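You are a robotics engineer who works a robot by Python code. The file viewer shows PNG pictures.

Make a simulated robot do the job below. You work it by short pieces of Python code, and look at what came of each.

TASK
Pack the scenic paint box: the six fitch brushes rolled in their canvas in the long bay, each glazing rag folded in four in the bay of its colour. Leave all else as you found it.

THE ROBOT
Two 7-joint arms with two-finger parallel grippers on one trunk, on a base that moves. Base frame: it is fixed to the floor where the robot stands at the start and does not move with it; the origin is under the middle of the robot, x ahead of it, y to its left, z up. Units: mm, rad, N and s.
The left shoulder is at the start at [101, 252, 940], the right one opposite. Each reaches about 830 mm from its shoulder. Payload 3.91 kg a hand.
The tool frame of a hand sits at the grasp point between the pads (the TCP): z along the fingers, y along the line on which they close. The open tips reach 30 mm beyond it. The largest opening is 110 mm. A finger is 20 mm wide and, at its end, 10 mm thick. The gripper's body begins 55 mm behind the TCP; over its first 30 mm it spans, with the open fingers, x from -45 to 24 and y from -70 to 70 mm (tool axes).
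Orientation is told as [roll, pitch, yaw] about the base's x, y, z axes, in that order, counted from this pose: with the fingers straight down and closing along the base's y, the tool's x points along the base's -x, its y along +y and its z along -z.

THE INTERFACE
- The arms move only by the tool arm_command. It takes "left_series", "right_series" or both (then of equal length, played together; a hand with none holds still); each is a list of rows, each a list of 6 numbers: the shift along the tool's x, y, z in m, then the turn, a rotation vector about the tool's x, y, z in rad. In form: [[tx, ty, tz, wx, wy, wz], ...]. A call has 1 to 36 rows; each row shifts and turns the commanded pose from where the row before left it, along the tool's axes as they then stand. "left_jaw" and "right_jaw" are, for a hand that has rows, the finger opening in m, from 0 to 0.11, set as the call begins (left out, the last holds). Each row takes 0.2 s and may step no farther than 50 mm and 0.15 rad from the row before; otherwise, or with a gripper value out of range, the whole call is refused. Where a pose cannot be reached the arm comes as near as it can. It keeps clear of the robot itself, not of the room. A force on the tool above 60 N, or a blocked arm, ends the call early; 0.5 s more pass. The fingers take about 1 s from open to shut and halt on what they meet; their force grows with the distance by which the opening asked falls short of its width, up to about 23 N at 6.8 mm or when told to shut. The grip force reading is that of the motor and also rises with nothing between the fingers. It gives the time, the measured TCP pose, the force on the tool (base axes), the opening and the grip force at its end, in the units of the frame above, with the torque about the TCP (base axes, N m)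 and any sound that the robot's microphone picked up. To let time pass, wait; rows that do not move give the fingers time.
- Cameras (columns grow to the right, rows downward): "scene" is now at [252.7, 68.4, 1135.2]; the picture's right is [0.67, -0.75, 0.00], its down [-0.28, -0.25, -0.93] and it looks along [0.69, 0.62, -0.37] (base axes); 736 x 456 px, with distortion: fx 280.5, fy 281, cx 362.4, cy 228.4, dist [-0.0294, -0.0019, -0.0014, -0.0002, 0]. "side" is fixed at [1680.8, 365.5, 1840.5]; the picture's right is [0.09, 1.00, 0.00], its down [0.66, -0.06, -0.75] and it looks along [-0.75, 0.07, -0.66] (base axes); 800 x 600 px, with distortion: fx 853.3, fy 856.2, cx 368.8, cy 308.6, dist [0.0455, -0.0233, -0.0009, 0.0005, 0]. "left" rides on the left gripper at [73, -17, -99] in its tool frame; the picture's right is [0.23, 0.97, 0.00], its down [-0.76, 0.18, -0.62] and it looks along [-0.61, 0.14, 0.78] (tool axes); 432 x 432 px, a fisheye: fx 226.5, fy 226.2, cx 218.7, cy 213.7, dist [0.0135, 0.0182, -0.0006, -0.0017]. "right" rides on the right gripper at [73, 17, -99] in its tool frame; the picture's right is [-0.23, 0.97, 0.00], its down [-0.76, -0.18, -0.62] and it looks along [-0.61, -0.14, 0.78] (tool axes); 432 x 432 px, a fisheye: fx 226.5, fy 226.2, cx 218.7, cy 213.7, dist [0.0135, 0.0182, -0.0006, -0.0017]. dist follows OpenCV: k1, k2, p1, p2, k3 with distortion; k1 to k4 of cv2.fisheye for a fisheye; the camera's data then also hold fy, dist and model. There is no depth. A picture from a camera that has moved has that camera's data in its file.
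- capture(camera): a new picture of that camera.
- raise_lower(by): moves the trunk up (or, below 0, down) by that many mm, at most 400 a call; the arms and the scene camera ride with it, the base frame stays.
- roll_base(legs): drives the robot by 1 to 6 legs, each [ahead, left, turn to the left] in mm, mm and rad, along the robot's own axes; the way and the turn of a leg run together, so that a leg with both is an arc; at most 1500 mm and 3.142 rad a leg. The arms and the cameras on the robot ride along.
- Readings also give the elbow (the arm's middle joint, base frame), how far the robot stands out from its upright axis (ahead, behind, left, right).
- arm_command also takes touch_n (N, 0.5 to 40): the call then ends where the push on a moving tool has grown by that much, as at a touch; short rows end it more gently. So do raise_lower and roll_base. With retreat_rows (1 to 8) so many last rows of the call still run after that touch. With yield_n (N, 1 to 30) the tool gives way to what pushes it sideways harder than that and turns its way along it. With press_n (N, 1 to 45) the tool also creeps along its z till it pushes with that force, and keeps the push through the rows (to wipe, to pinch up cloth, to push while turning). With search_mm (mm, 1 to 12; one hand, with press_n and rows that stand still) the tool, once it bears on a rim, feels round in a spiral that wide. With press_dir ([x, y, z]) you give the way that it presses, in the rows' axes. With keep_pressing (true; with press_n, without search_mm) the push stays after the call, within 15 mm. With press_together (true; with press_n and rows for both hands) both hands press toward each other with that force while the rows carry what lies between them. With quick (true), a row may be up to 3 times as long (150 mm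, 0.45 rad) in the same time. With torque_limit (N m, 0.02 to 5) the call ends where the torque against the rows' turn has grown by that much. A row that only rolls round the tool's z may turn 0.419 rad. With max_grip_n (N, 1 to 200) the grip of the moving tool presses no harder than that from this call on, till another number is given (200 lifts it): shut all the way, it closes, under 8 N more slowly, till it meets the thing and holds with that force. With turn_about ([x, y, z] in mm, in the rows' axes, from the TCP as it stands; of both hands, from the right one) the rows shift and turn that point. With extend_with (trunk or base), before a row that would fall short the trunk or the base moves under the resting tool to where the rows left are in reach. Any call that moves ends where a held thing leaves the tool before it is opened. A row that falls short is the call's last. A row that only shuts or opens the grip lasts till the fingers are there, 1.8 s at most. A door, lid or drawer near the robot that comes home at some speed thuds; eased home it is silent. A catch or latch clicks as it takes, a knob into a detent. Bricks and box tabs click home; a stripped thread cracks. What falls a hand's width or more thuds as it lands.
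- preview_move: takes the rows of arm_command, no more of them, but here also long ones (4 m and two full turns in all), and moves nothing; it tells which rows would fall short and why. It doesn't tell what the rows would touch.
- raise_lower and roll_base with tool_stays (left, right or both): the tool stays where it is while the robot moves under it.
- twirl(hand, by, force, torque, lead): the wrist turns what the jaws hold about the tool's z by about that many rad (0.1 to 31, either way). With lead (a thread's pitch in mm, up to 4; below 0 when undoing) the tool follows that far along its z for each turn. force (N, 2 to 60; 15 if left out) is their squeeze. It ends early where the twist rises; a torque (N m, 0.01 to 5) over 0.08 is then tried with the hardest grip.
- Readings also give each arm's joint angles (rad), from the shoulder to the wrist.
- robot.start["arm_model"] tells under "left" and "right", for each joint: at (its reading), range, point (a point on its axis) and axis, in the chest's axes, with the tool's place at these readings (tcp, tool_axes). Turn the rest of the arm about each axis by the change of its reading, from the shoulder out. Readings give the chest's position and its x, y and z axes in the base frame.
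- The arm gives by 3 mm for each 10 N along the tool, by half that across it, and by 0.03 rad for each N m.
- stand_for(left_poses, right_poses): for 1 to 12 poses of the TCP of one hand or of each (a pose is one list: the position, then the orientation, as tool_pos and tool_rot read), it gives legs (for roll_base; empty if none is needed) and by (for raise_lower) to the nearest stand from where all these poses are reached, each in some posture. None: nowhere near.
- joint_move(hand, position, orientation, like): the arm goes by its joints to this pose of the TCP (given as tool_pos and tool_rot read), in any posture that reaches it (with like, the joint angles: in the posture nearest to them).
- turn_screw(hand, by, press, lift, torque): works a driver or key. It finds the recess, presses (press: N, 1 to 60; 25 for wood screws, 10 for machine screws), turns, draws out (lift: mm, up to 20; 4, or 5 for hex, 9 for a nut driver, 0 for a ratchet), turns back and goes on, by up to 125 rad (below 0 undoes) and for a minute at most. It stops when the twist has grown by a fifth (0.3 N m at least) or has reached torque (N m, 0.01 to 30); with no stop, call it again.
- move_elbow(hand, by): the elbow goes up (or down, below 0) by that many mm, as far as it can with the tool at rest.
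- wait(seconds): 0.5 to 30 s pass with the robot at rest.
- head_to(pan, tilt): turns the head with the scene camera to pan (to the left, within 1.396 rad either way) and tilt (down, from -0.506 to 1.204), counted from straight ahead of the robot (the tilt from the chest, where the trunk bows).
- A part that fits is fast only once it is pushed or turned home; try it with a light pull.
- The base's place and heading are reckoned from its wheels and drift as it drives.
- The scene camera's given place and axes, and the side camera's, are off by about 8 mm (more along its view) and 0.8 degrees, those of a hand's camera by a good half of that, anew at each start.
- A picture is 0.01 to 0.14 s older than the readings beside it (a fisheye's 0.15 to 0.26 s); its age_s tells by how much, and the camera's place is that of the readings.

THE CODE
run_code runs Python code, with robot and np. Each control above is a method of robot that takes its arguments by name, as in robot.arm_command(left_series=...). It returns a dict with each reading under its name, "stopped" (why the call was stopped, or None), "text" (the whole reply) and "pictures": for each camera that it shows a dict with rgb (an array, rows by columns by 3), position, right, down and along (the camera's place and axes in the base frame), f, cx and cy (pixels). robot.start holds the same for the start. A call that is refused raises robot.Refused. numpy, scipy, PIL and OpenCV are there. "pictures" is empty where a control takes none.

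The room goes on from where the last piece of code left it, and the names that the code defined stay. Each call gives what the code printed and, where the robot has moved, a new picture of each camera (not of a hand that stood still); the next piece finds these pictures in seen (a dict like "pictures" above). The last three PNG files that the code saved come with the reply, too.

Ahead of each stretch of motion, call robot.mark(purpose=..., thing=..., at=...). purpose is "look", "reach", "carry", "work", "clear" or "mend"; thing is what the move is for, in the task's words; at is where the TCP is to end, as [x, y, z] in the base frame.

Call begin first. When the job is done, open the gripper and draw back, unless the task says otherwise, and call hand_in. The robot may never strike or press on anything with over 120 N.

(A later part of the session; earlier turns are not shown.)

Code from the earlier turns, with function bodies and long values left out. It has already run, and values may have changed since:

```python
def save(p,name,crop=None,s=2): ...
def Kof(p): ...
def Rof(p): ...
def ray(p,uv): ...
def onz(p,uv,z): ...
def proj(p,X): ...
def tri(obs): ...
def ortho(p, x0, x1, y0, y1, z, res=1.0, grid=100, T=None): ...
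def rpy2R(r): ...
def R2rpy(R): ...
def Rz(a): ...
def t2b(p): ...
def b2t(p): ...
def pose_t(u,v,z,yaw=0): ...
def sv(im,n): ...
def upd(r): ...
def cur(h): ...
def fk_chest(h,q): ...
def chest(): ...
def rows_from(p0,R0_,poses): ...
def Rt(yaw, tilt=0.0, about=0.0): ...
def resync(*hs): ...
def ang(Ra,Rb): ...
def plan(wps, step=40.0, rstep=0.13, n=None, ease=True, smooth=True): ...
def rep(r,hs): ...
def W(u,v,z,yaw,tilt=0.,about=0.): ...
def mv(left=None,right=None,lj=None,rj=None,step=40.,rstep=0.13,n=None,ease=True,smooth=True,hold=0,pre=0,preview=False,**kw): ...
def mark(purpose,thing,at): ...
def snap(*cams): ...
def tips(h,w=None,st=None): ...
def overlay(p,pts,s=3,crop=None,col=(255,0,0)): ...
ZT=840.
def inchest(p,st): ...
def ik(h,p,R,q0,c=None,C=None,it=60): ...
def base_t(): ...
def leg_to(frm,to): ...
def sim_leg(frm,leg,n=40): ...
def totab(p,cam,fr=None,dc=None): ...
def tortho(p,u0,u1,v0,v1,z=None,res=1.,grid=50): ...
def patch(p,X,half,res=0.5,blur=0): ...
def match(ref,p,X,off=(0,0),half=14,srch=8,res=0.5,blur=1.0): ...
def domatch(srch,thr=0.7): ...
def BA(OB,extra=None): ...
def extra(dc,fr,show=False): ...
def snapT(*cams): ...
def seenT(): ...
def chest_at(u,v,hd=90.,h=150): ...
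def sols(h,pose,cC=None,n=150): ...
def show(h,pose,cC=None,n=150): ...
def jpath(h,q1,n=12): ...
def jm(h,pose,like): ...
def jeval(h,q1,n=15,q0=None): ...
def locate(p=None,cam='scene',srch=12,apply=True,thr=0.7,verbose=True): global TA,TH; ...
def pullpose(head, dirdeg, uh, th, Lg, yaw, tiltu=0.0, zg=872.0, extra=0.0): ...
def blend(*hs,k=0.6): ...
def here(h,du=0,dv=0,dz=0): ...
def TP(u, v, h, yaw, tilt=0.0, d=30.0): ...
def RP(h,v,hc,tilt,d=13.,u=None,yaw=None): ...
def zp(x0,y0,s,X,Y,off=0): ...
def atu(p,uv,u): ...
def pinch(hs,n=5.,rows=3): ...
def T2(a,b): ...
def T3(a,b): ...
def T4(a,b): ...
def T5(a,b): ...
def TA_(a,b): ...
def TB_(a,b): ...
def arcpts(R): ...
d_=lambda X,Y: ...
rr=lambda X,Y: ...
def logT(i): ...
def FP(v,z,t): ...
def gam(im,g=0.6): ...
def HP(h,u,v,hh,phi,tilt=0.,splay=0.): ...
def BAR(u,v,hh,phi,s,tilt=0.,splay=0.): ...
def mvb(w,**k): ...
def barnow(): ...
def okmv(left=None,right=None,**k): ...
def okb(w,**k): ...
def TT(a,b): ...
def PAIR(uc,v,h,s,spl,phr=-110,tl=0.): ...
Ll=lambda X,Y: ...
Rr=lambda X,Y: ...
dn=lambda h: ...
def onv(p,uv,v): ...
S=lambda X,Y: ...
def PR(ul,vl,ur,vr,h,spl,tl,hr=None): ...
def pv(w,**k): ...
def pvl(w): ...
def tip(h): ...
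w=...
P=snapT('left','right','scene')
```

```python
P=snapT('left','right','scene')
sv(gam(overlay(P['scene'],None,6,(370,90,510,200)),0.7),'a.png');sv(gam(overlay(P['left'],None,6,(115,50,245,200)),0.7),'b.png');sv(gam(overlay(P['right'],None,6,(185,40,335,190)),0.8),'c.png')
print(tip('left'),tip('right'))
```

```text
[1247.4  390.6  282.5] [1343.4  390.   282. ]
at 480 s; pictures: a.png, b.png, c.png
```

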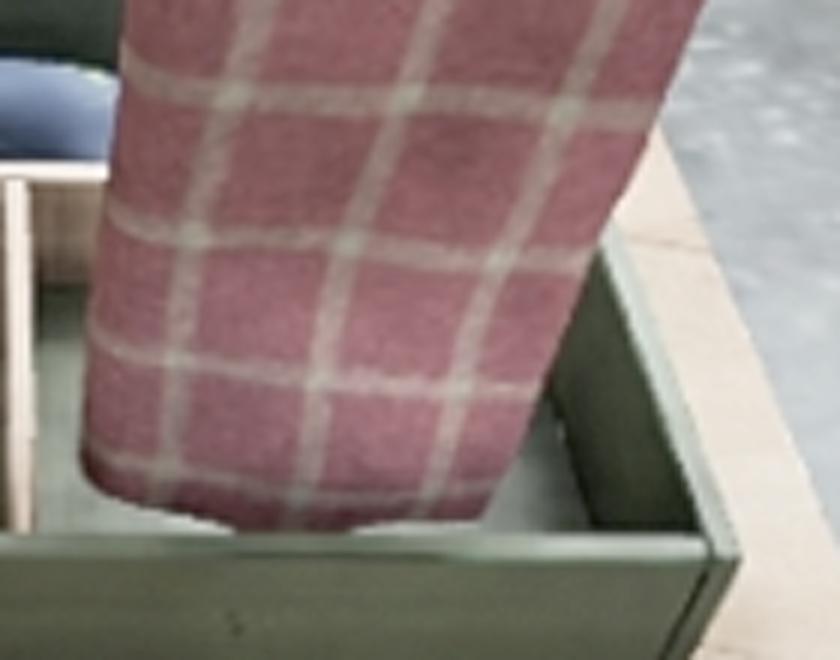

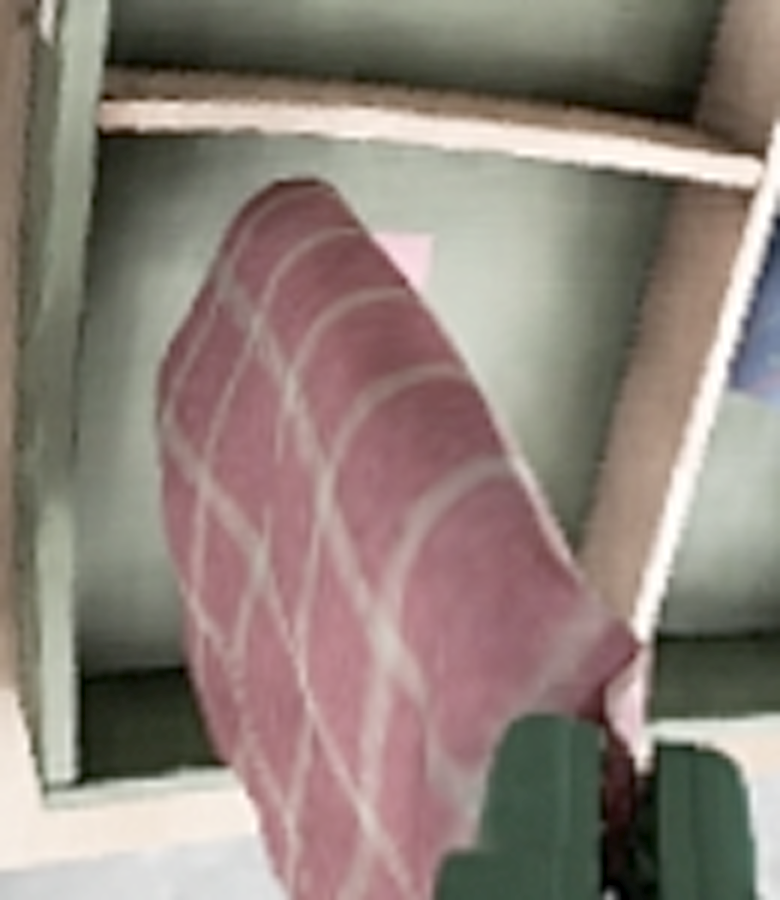

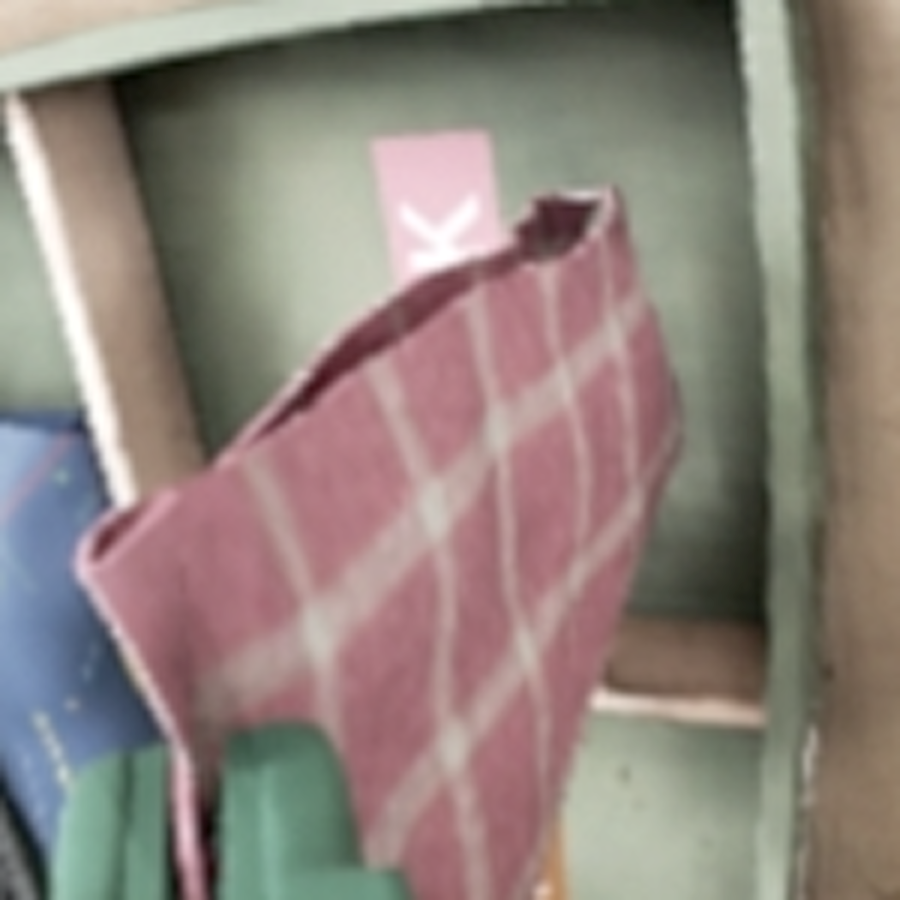

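```python
S=lambda X,Y: zp(370,90,6,X,Y); Ll=lambda X,Y: zp(115,50,6,X,Y); Rr=lambda X,Y: zp(185,40,6,X,Y)
print('BR',tri([(P['scene'],S(482,520)),(P['right'],Rr(615,188))]))
for nm,a,b in [('r7',(440,497),(640,305)),('r6',(458,388),(615,345)),('r5',(497,262),(565,380)),('r4',(563,112),(498,425))]: print(nm,tri([(P['scene'],S(*a)),(P['right'],Rr(*b))]))
for nm,a,b in [('l7',(168,470),(222,285)),('l6',(177,362),(256,330)),('l5',(192,237),(288,395)),('l4',(232,98),(325,483)),('m7',(310,497),(168,420))]: print(nm,tri([(P['scene'],S(*a)),(P['left'],Ll(*b))]))
print('BL',tri([(P['scene'],S(85,478)),(P['left'],Ll(290,180))]))
print(onz(P['right'],Rr(118,78),850),onz(P['left'],Ll(100,140),850),onz(P['left'],Ll(668,195),850))
```

```text
BR (array([1354.4,  397.9,  876.8]), [1.1, 1.1])
r7 (array([1333.1,  388.2,  897.7]), [4.2, 4.2])
r6 (array([1332. ,  388.7,  933.6]), [1.3, 1.3])
r5 (array([1334.9,  391.5,  969.6]), [0.3, 0.3])
r4 (array([1340.6,  392.7, 1009.3]), [0.5, 0.5])
l7 (array([1260.1,  398.1,  894.8]), [0.0, 0.0])
l6 (array([1258.7,  397.3,  933.8]), [0.2, 0.2])
l5 (array([1258.2,  394. ,  974.9]), [0.4, 0.4])
l4 (array([1261.7,  391.4, 1012.7]), [1.0, 1.0])
m7 (array([1298.6,  387.9,  893.3]), [1.5, 1.5])
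BL (array([1237.8,  418.1,  873.2]), [0.5, 0.5])
[1394.8  539.6  850. ] [1232.5  371.7  850. ] [1236.3  542.9  850. ]
at 480 s; pictures: none, as the robot has not moved
```

```python
mark('work','pink glazing rag',[1303,520,ZT+140])
w=[BAR(1302,376,272,0,47.5,28,5),BAR(1303,380,256,0,47.5,28,5),BAR(1303,405,241,0,47.5,29,5),BAR(1303,450,199,0,47.5,31,5),BAR(1303,500,149,0,47.5,33,5),BAR(1303,532,114,0,47.5,35,5)]
r=okb(w,step=18)
P=snapT('left','right','scene')
sv(gam(np.hstack([overlay(P['left'],None,3,(40,20,330,260)),overlay(P['right'],None,3,(130,20,420,260))]),0.8),'a.png');sv(gam(overlay(P['scene'],None,5,(350,60,530,215)),0.7),'b.png')
sv(gam(np.hstack([tortho(P['left'],1200,1410,350,560,res=0.3,z=853,grid=20),tortho(P['right'],1200,1410,350,560,res=0.3,z=853,grid=20)]),0.8),'c.png')
```

```text
15 rows: every row is in reach
t=483.3 stopped=None
 left T[1251.5  516.4  975.2] err [-1.4  1.6 -3.3] 0.009 F[ 2.4  0.2 -1. ] w=4.1 g=22.8 q=[ 2.32 -0.1  -1.82  0.92  1.4  -1.1  -0.47] elb=[ 994.2  213.4 1144.8]
 right T[1353.   516.9  974.5] err [-0.1  2.1 -4. ] 0.014 F[-3.   0.1  0.2] w=3.0 g=22.6 q=[ 2.16  0.55 -1.51  1.44  1.19 -1.21 -0.65] elb=[1587.6  193.9 1102.4]
  > left joints allow a turn about the tool's z of: [2.443, -3.491]
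  > right joints allow a turn about the tool's z of: [4.712, -2.443]
  > stops so far: 1
at 483 s; pictures: scene, right, left, side, a.png, b.png, c.png
```

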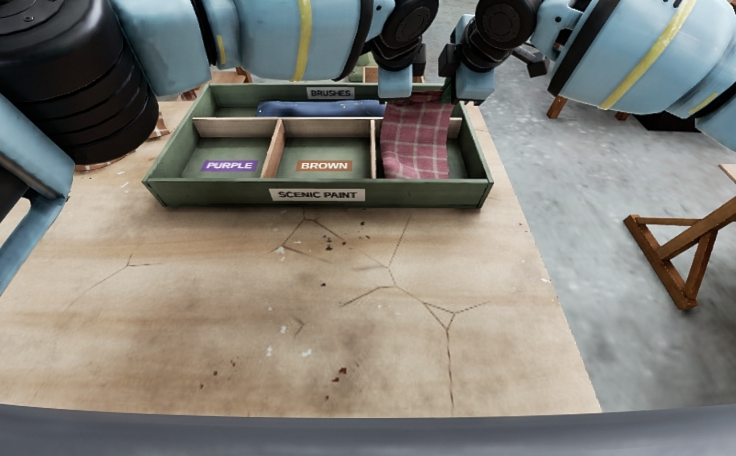

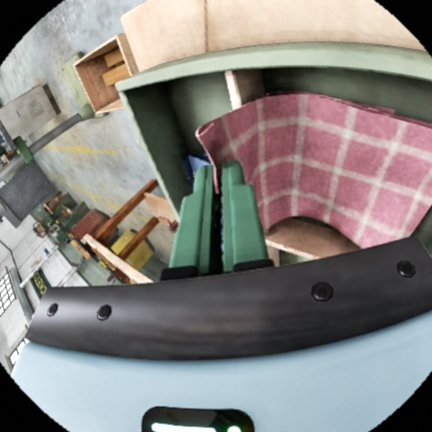

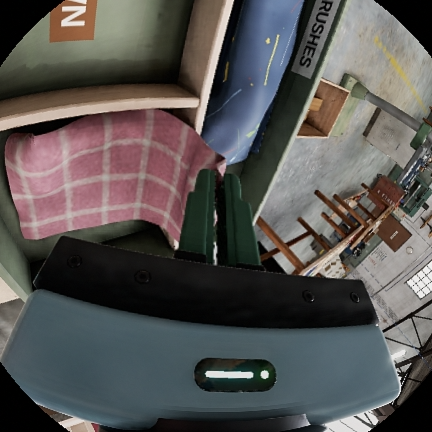

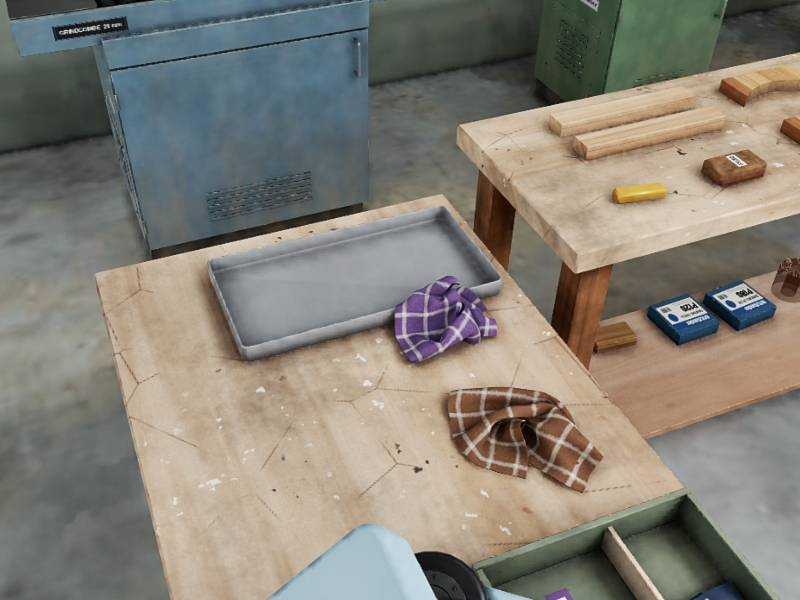

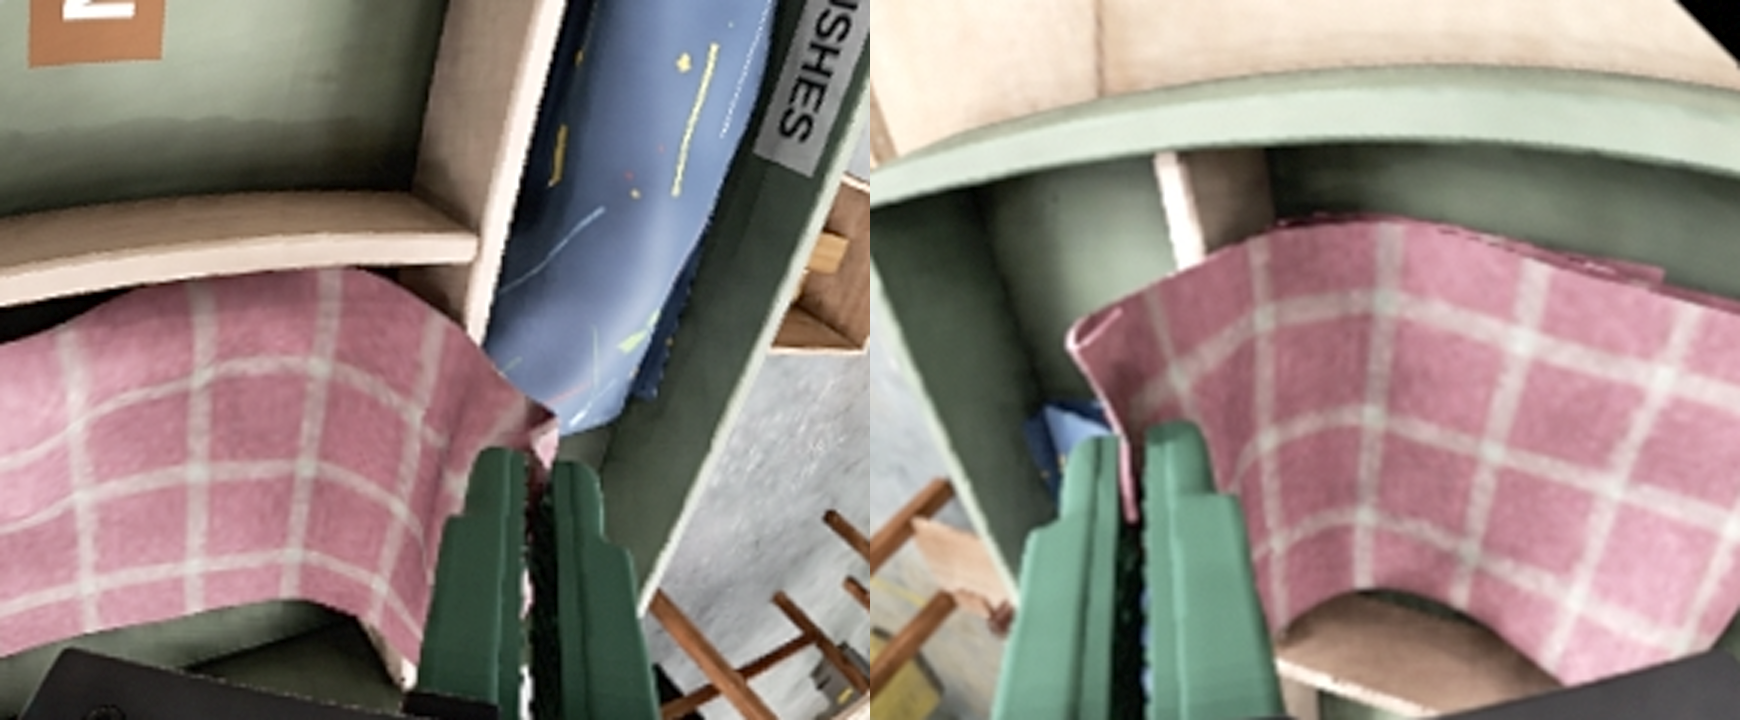

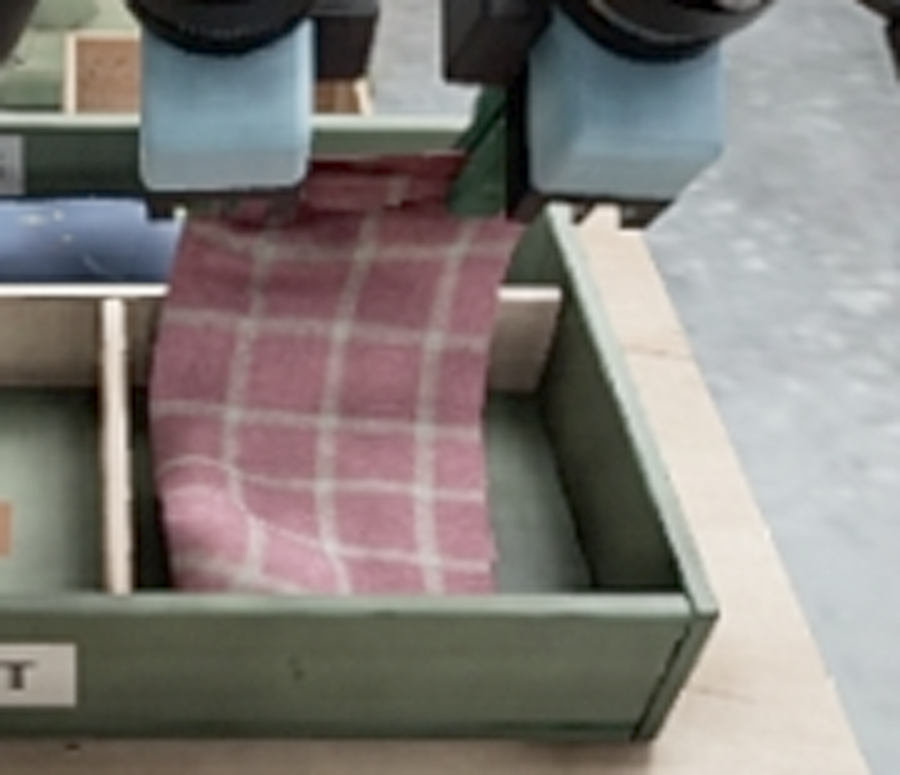

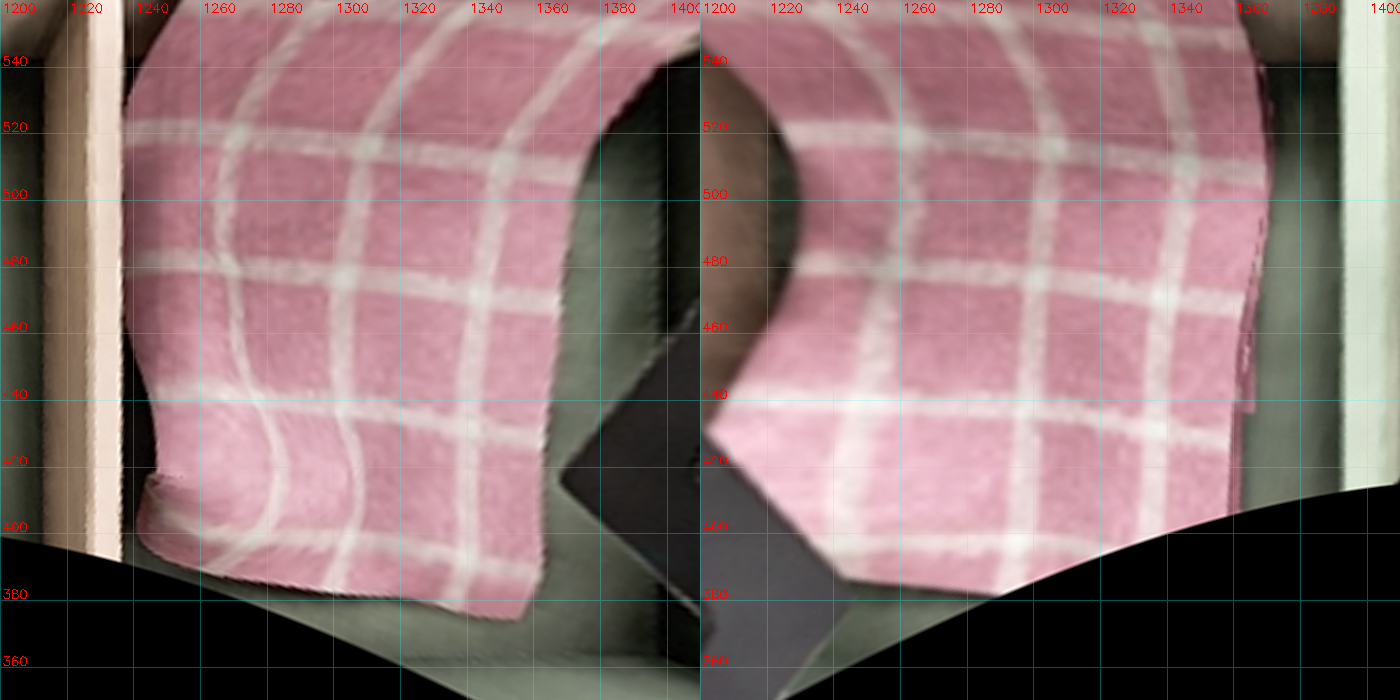

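```python
mark('mend','pink glazing rag',[1311,330,ZT+310])
w=[BAR(1305,470,195,0,47.5,31,5),BAR(1308,400,285,0,47.5,24,5),BAR(1311,365,325,0,47.5,18,5),BAR(1311,322,318,0,47.5,13,5),BAR(1311,322,280,0,47.5,13,5)]
r=okb(w,step=30,hold=2)
P=snapT('left','right','scene')
sv(gam(np.hstack([overlay(P['left'],None,2),overlay(P['right'],None,2)]),0.8),'a.png');sv(gam(overlay(P['scene'],None,3,(280,0,600,260)),0.8),'b.png')
```

```text
13 rows: every row is in reach
t=486.8 stopped=None
 left T[1259.8  319.2 1144.4] err [-1.1  4.  -4.7] 0.008 F[2.2 0.4 0.4] w=4.1 g=22.4 q=[ 2.64  0.02 -1.53  1.28  1.89 -1.61 -0.28] elb=[ 959.9  178.1 1259.9]
 right T[1362.4  317.1 1146.1] err [ 1.3  1.8 -3. ] 0.010 F[-2.4 -0.3 -1.1] w=3.0 g=23.0 q=[ 2.48  0.68 -1.31  1.75  1.8  -1.81 -0.43] elb=[1624.5  148.8 1196.4]
  > left joints allow a turn about the tool's z of: [2.618, -2.443]
  > right joints allow a turn about the tool's z of: [3.491, -2.443]
  > stops so far: 1
at 487 s; pictures: scene, right, left, side, a.png, b.png
```

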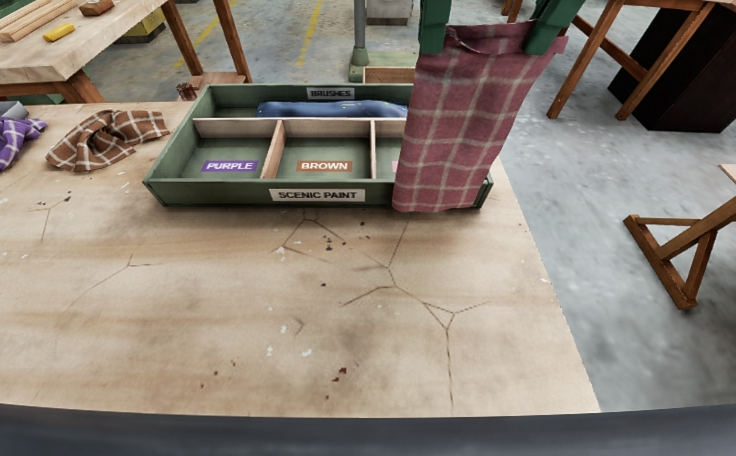

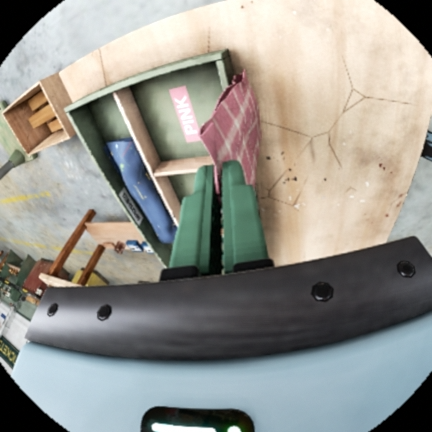

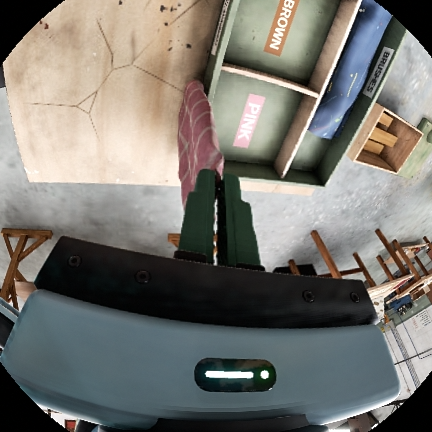

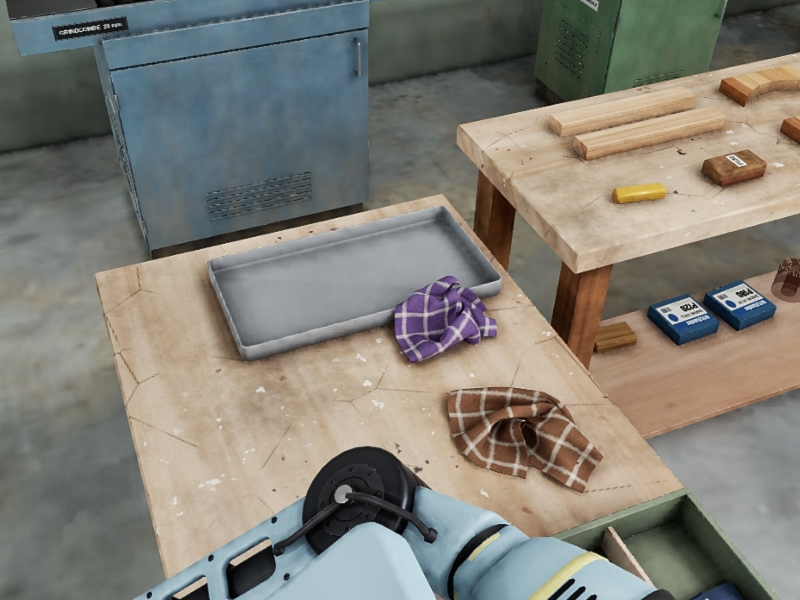

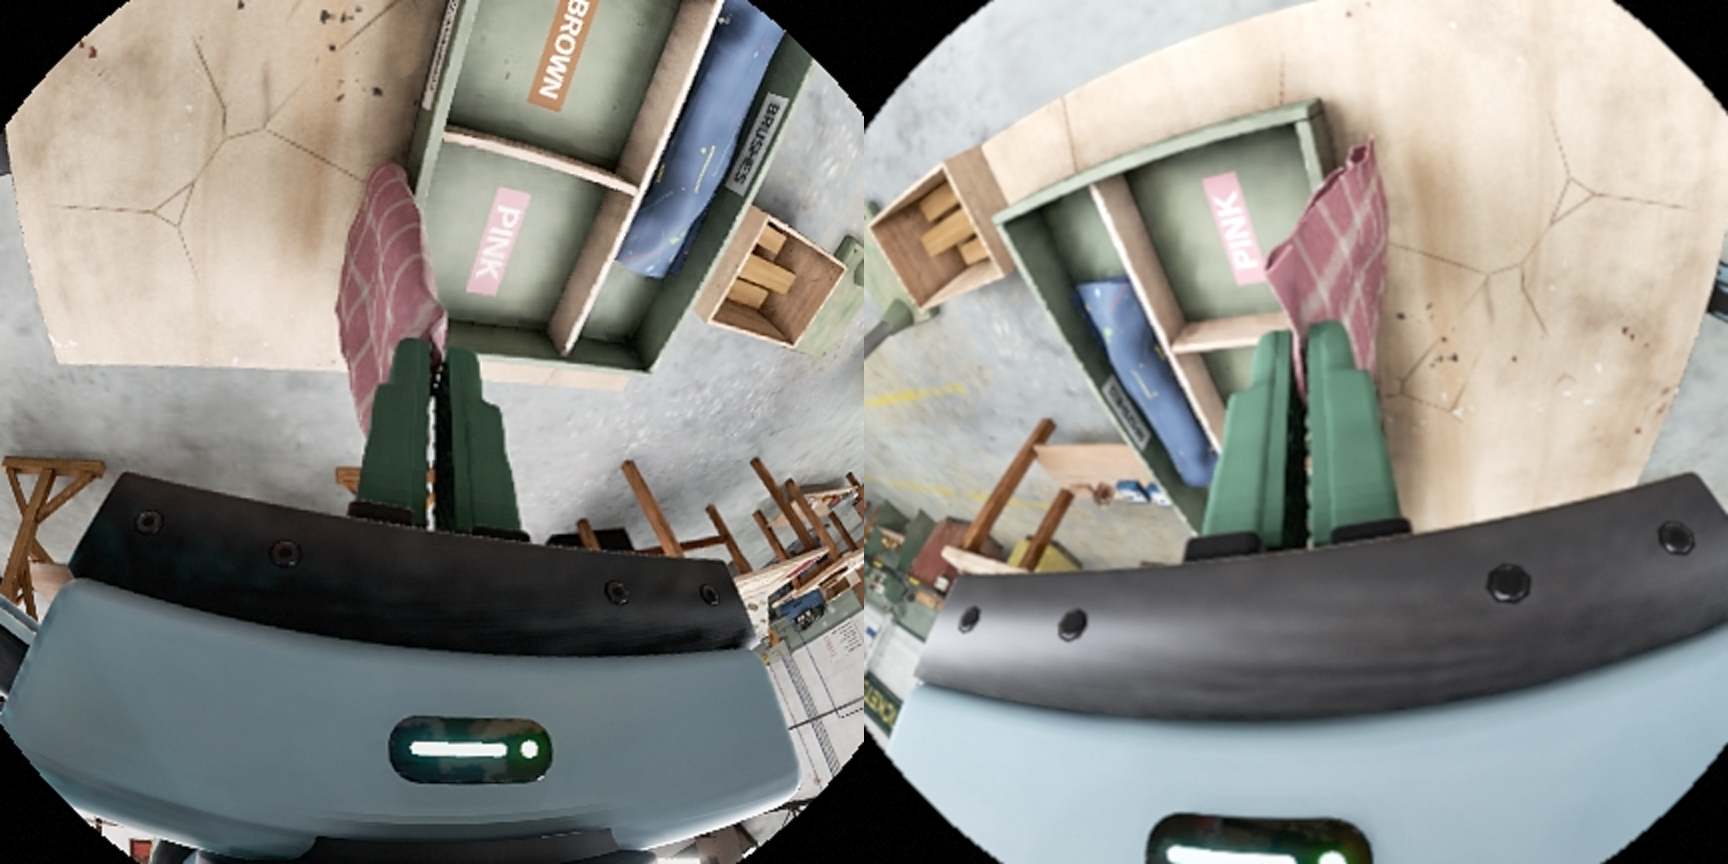

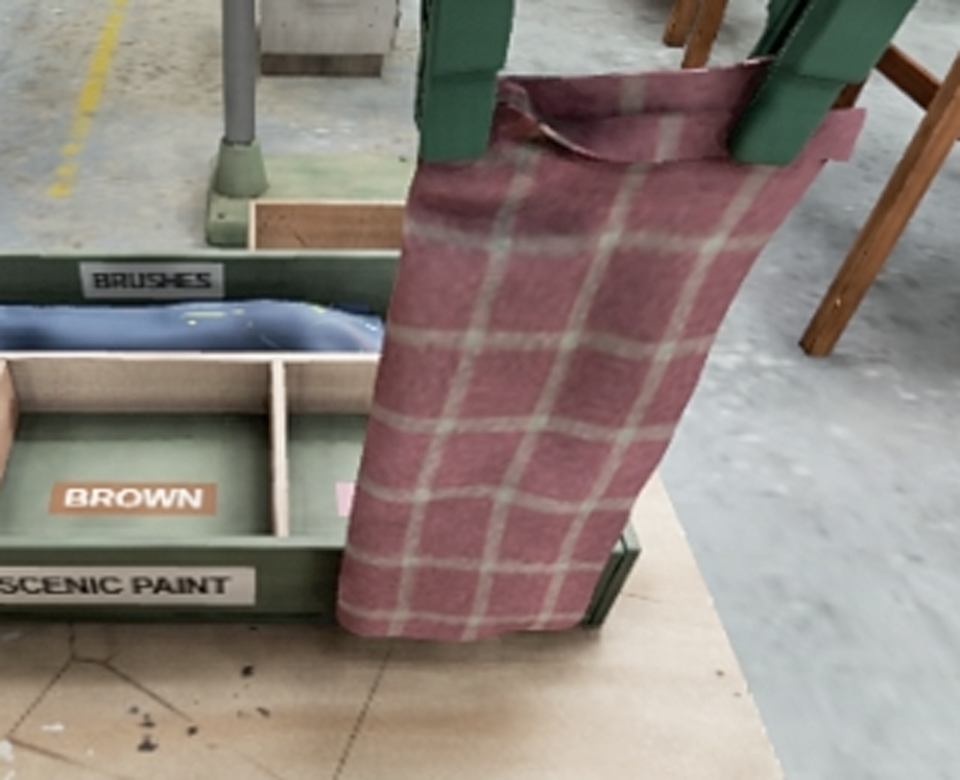

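```python
mark('work','pink glazing rag',[1311,520,ZT+140])
w=[BAR(1311,360,276,0,47.5,18,5),BAR(1311,392,258,0,47.5,23,5),BAR(1311,415,215,0,47.5,27,5),BAR(1311,452,174,0,47.5,30,5),BAR(1311,497,137,0,47.5,33,5),BAR(1311,532,114,0,47.5,35,5)]
r=okb(w,step=18)
P=snapT('left','right','scene')
sv(gam(np.hstack([overlay(P['left'],None,3,(0,40,290,280)),overlay(P['right'],None,3,(142,40,432,280))]),0.8),'a.png');sv(gam(overlay(P['scene'],None,5,(350,60,530,215)),0.7),'b.png')
sv(gam(np.hstack([tortho(P['left'],1200,1410,350,560,res=0.3,z=853,grid=20),tortho(P['right'],1200,1410,350,560,res=0.3,z=853,grid=20)]),0.8),'c.png')
```

```text
17 rows: every row is in reach
t=491.1 stopped=None
 left T[1257.6  515.8  973.5] err [-3.3  0.9 -5. ] 0.005 F[ 3.5 -0.1  0.8] w=4.3 g=23.0 q=[ 2.32 -0.12 -1.84  0.91  1.42 -1.09 -0.47] elb=[1006.   214.5 1150.5]
 right T[1360.4  514.1  973.4] err [-0.7 -0.8 -5.1] 0.014 F[-3.8  0.  -0.3] w=3.0 g=22.9 q=[ 2.15  0.57 -1.52  1.45  1.19 -1.2  -0.66] elb=[1594.9  189.2 1103.7]
  > left joints allow a turn about the tool's z of: [2.443, -3.491]
  > right joints allow a turn about the tool's z of: [4.712, -2.443]
  > stops so far: 1
at 491 s; pictures: scene, right, left, side, a.png, b.png, c.png
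```

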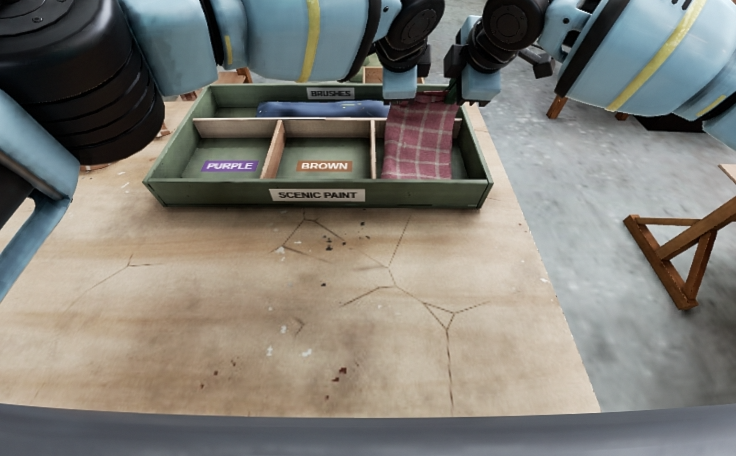

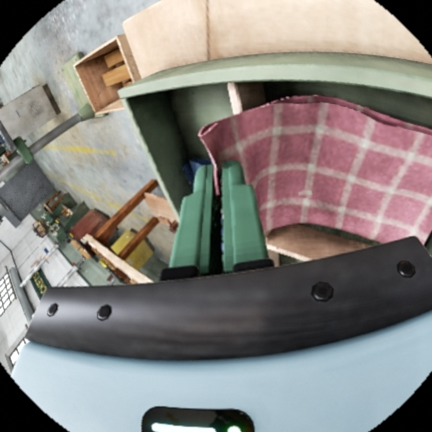

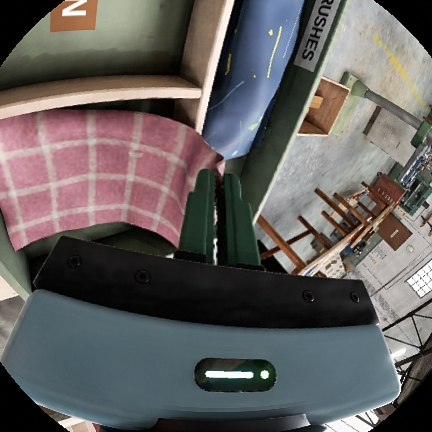

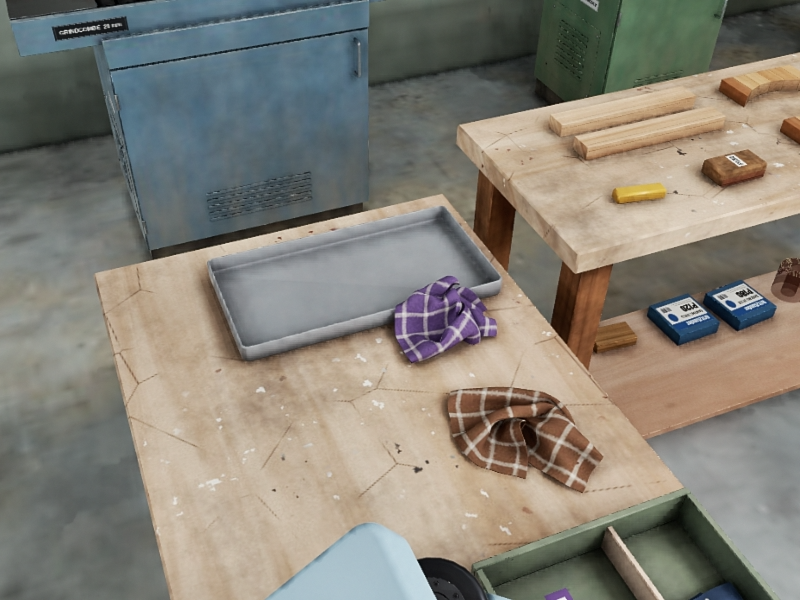

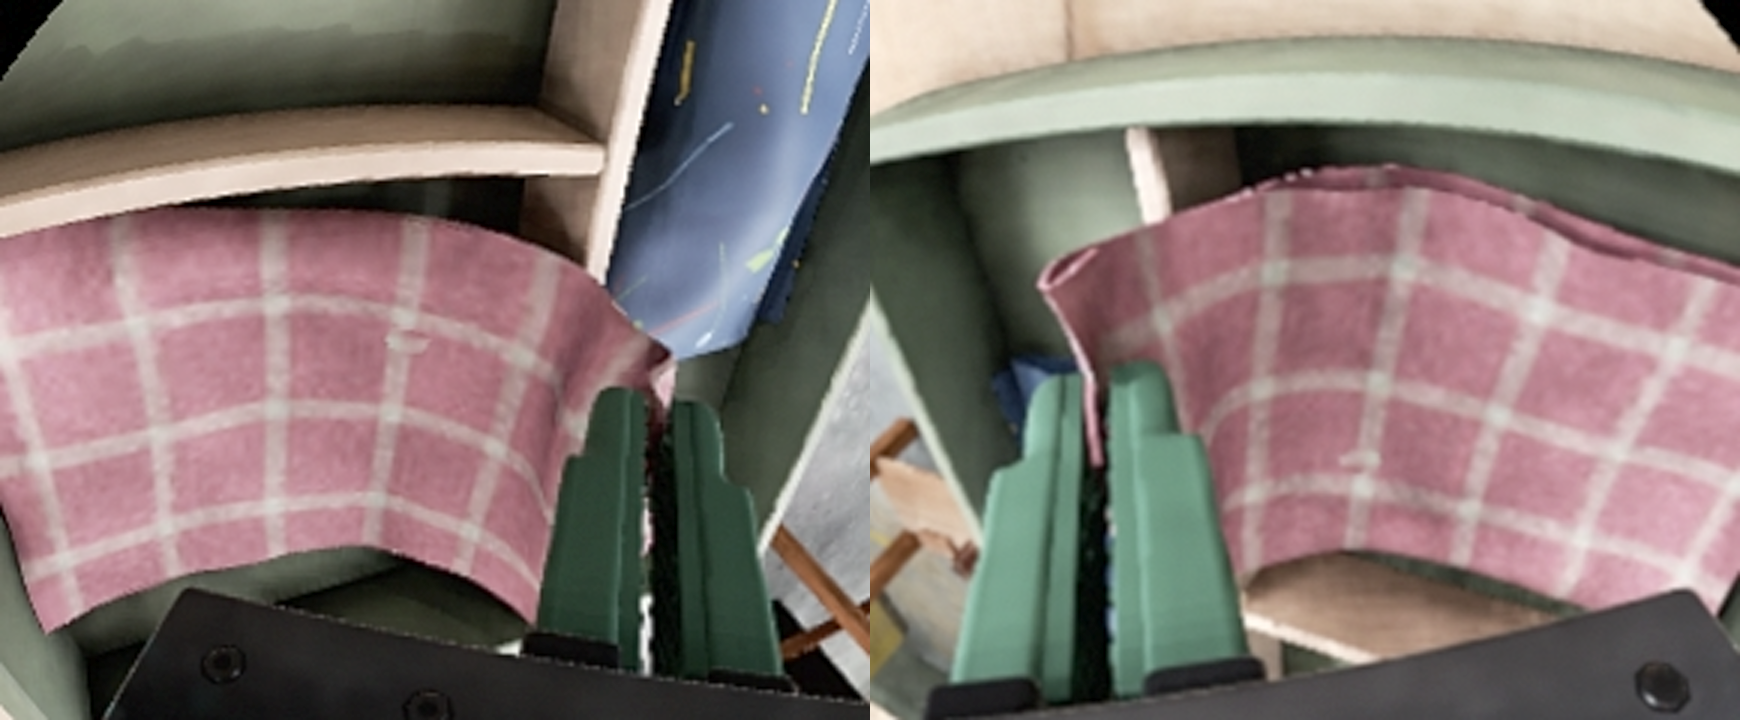

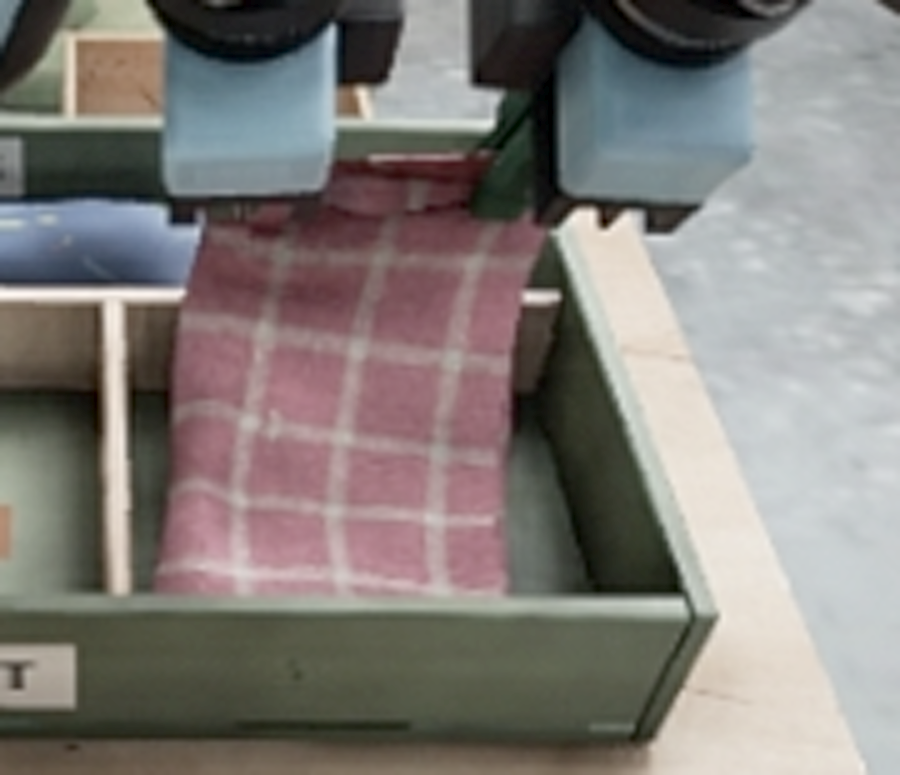

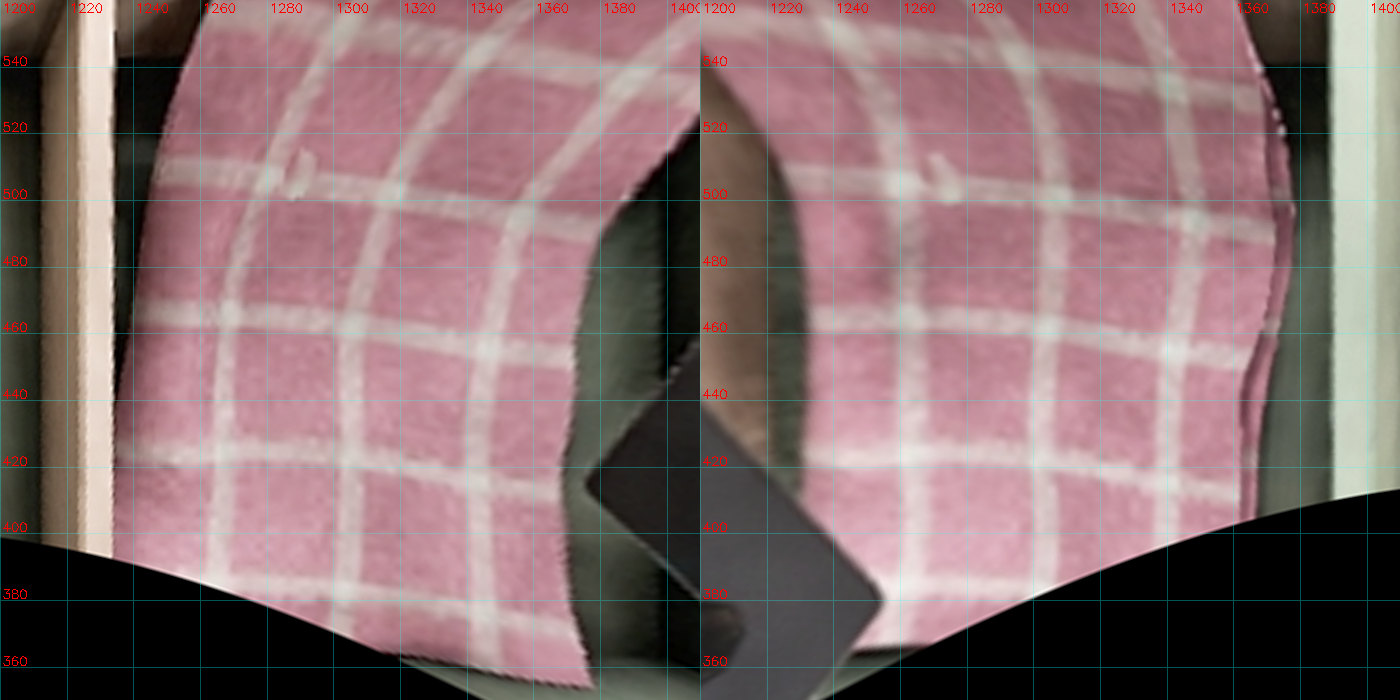

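```python
mark('work','pink glazing rag',[1305,410,ZT+60])
def B2(u,v,h,tilt,dvr=0,dhr=0,s=47.5,spl=5): return HP('left',u-s,v,h,0,tilt,spl),HP('right',u+s,v+dvr,h+dhr,0,tilt,spl)
w=[B2(1311,538,131,35,3,7),B2(1310,535,100,34,2,2),B2(1308,500,98,31),B2(1306,460,82,27),B2(1305,432,58,23),B2(1304,416,36,20)]
r=okb(w,step=18)
P=snapT('left','right','scene')
sv(gam(np.hstack([overlay(P['left'],None,3,(70,40,360,280)),overlay(P['right'],None,3,(72,40,362,280))]),0.8),'a.png');sv(gam(overlay(P['scene'],None,5,(350,60,530,215)),0.7),'b.png')
sv(gam(np.hstack([tortho(P['left'],1200,1410,350,560,res=0.3,z=858,grid=20),tortho(P['right'],1200,1410,350,560,res=0.3,z=858,grid=20)]),0.8),'c.png');print(tip('left'),tip('right'))
```

```text
13 rows: every row is in reach
t=494.1 stopped=None
 left T[1252.1  408.2  902. ] err [-1.7  2.4 -2.1] 0.010 F[ 2.2 -0.  -0.4] w=4.3 g=23.5 q=[ 2.29  0.02 -1.83  1.33  1.48 -1.19 -0.23] elb=[ 958.5  219.5 1133.2]
 right T[1352.6  405.8  899.2] err [-1.5 -0.  -4.9] 0.010 F[-2.7 -0.1  0.2] w=3.0 g=22.9 q=[ 2.09  0.69 -1.56  1.76  1.29 -1.33 -0.47] elb=[1626.3  170.7 1078.4]
  > left joints allow a turn about the tool's z of: [2.618, -3.316]
  > right joints allow a turn about the tool's z of: [3.84, -2.443]
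  > stops so far: 1
[1254.6  418.5   33.9] [1350.   415.8   31. ]
at 494 s; pictures: scene, right, left, side, a.png, b.png, c.png
```

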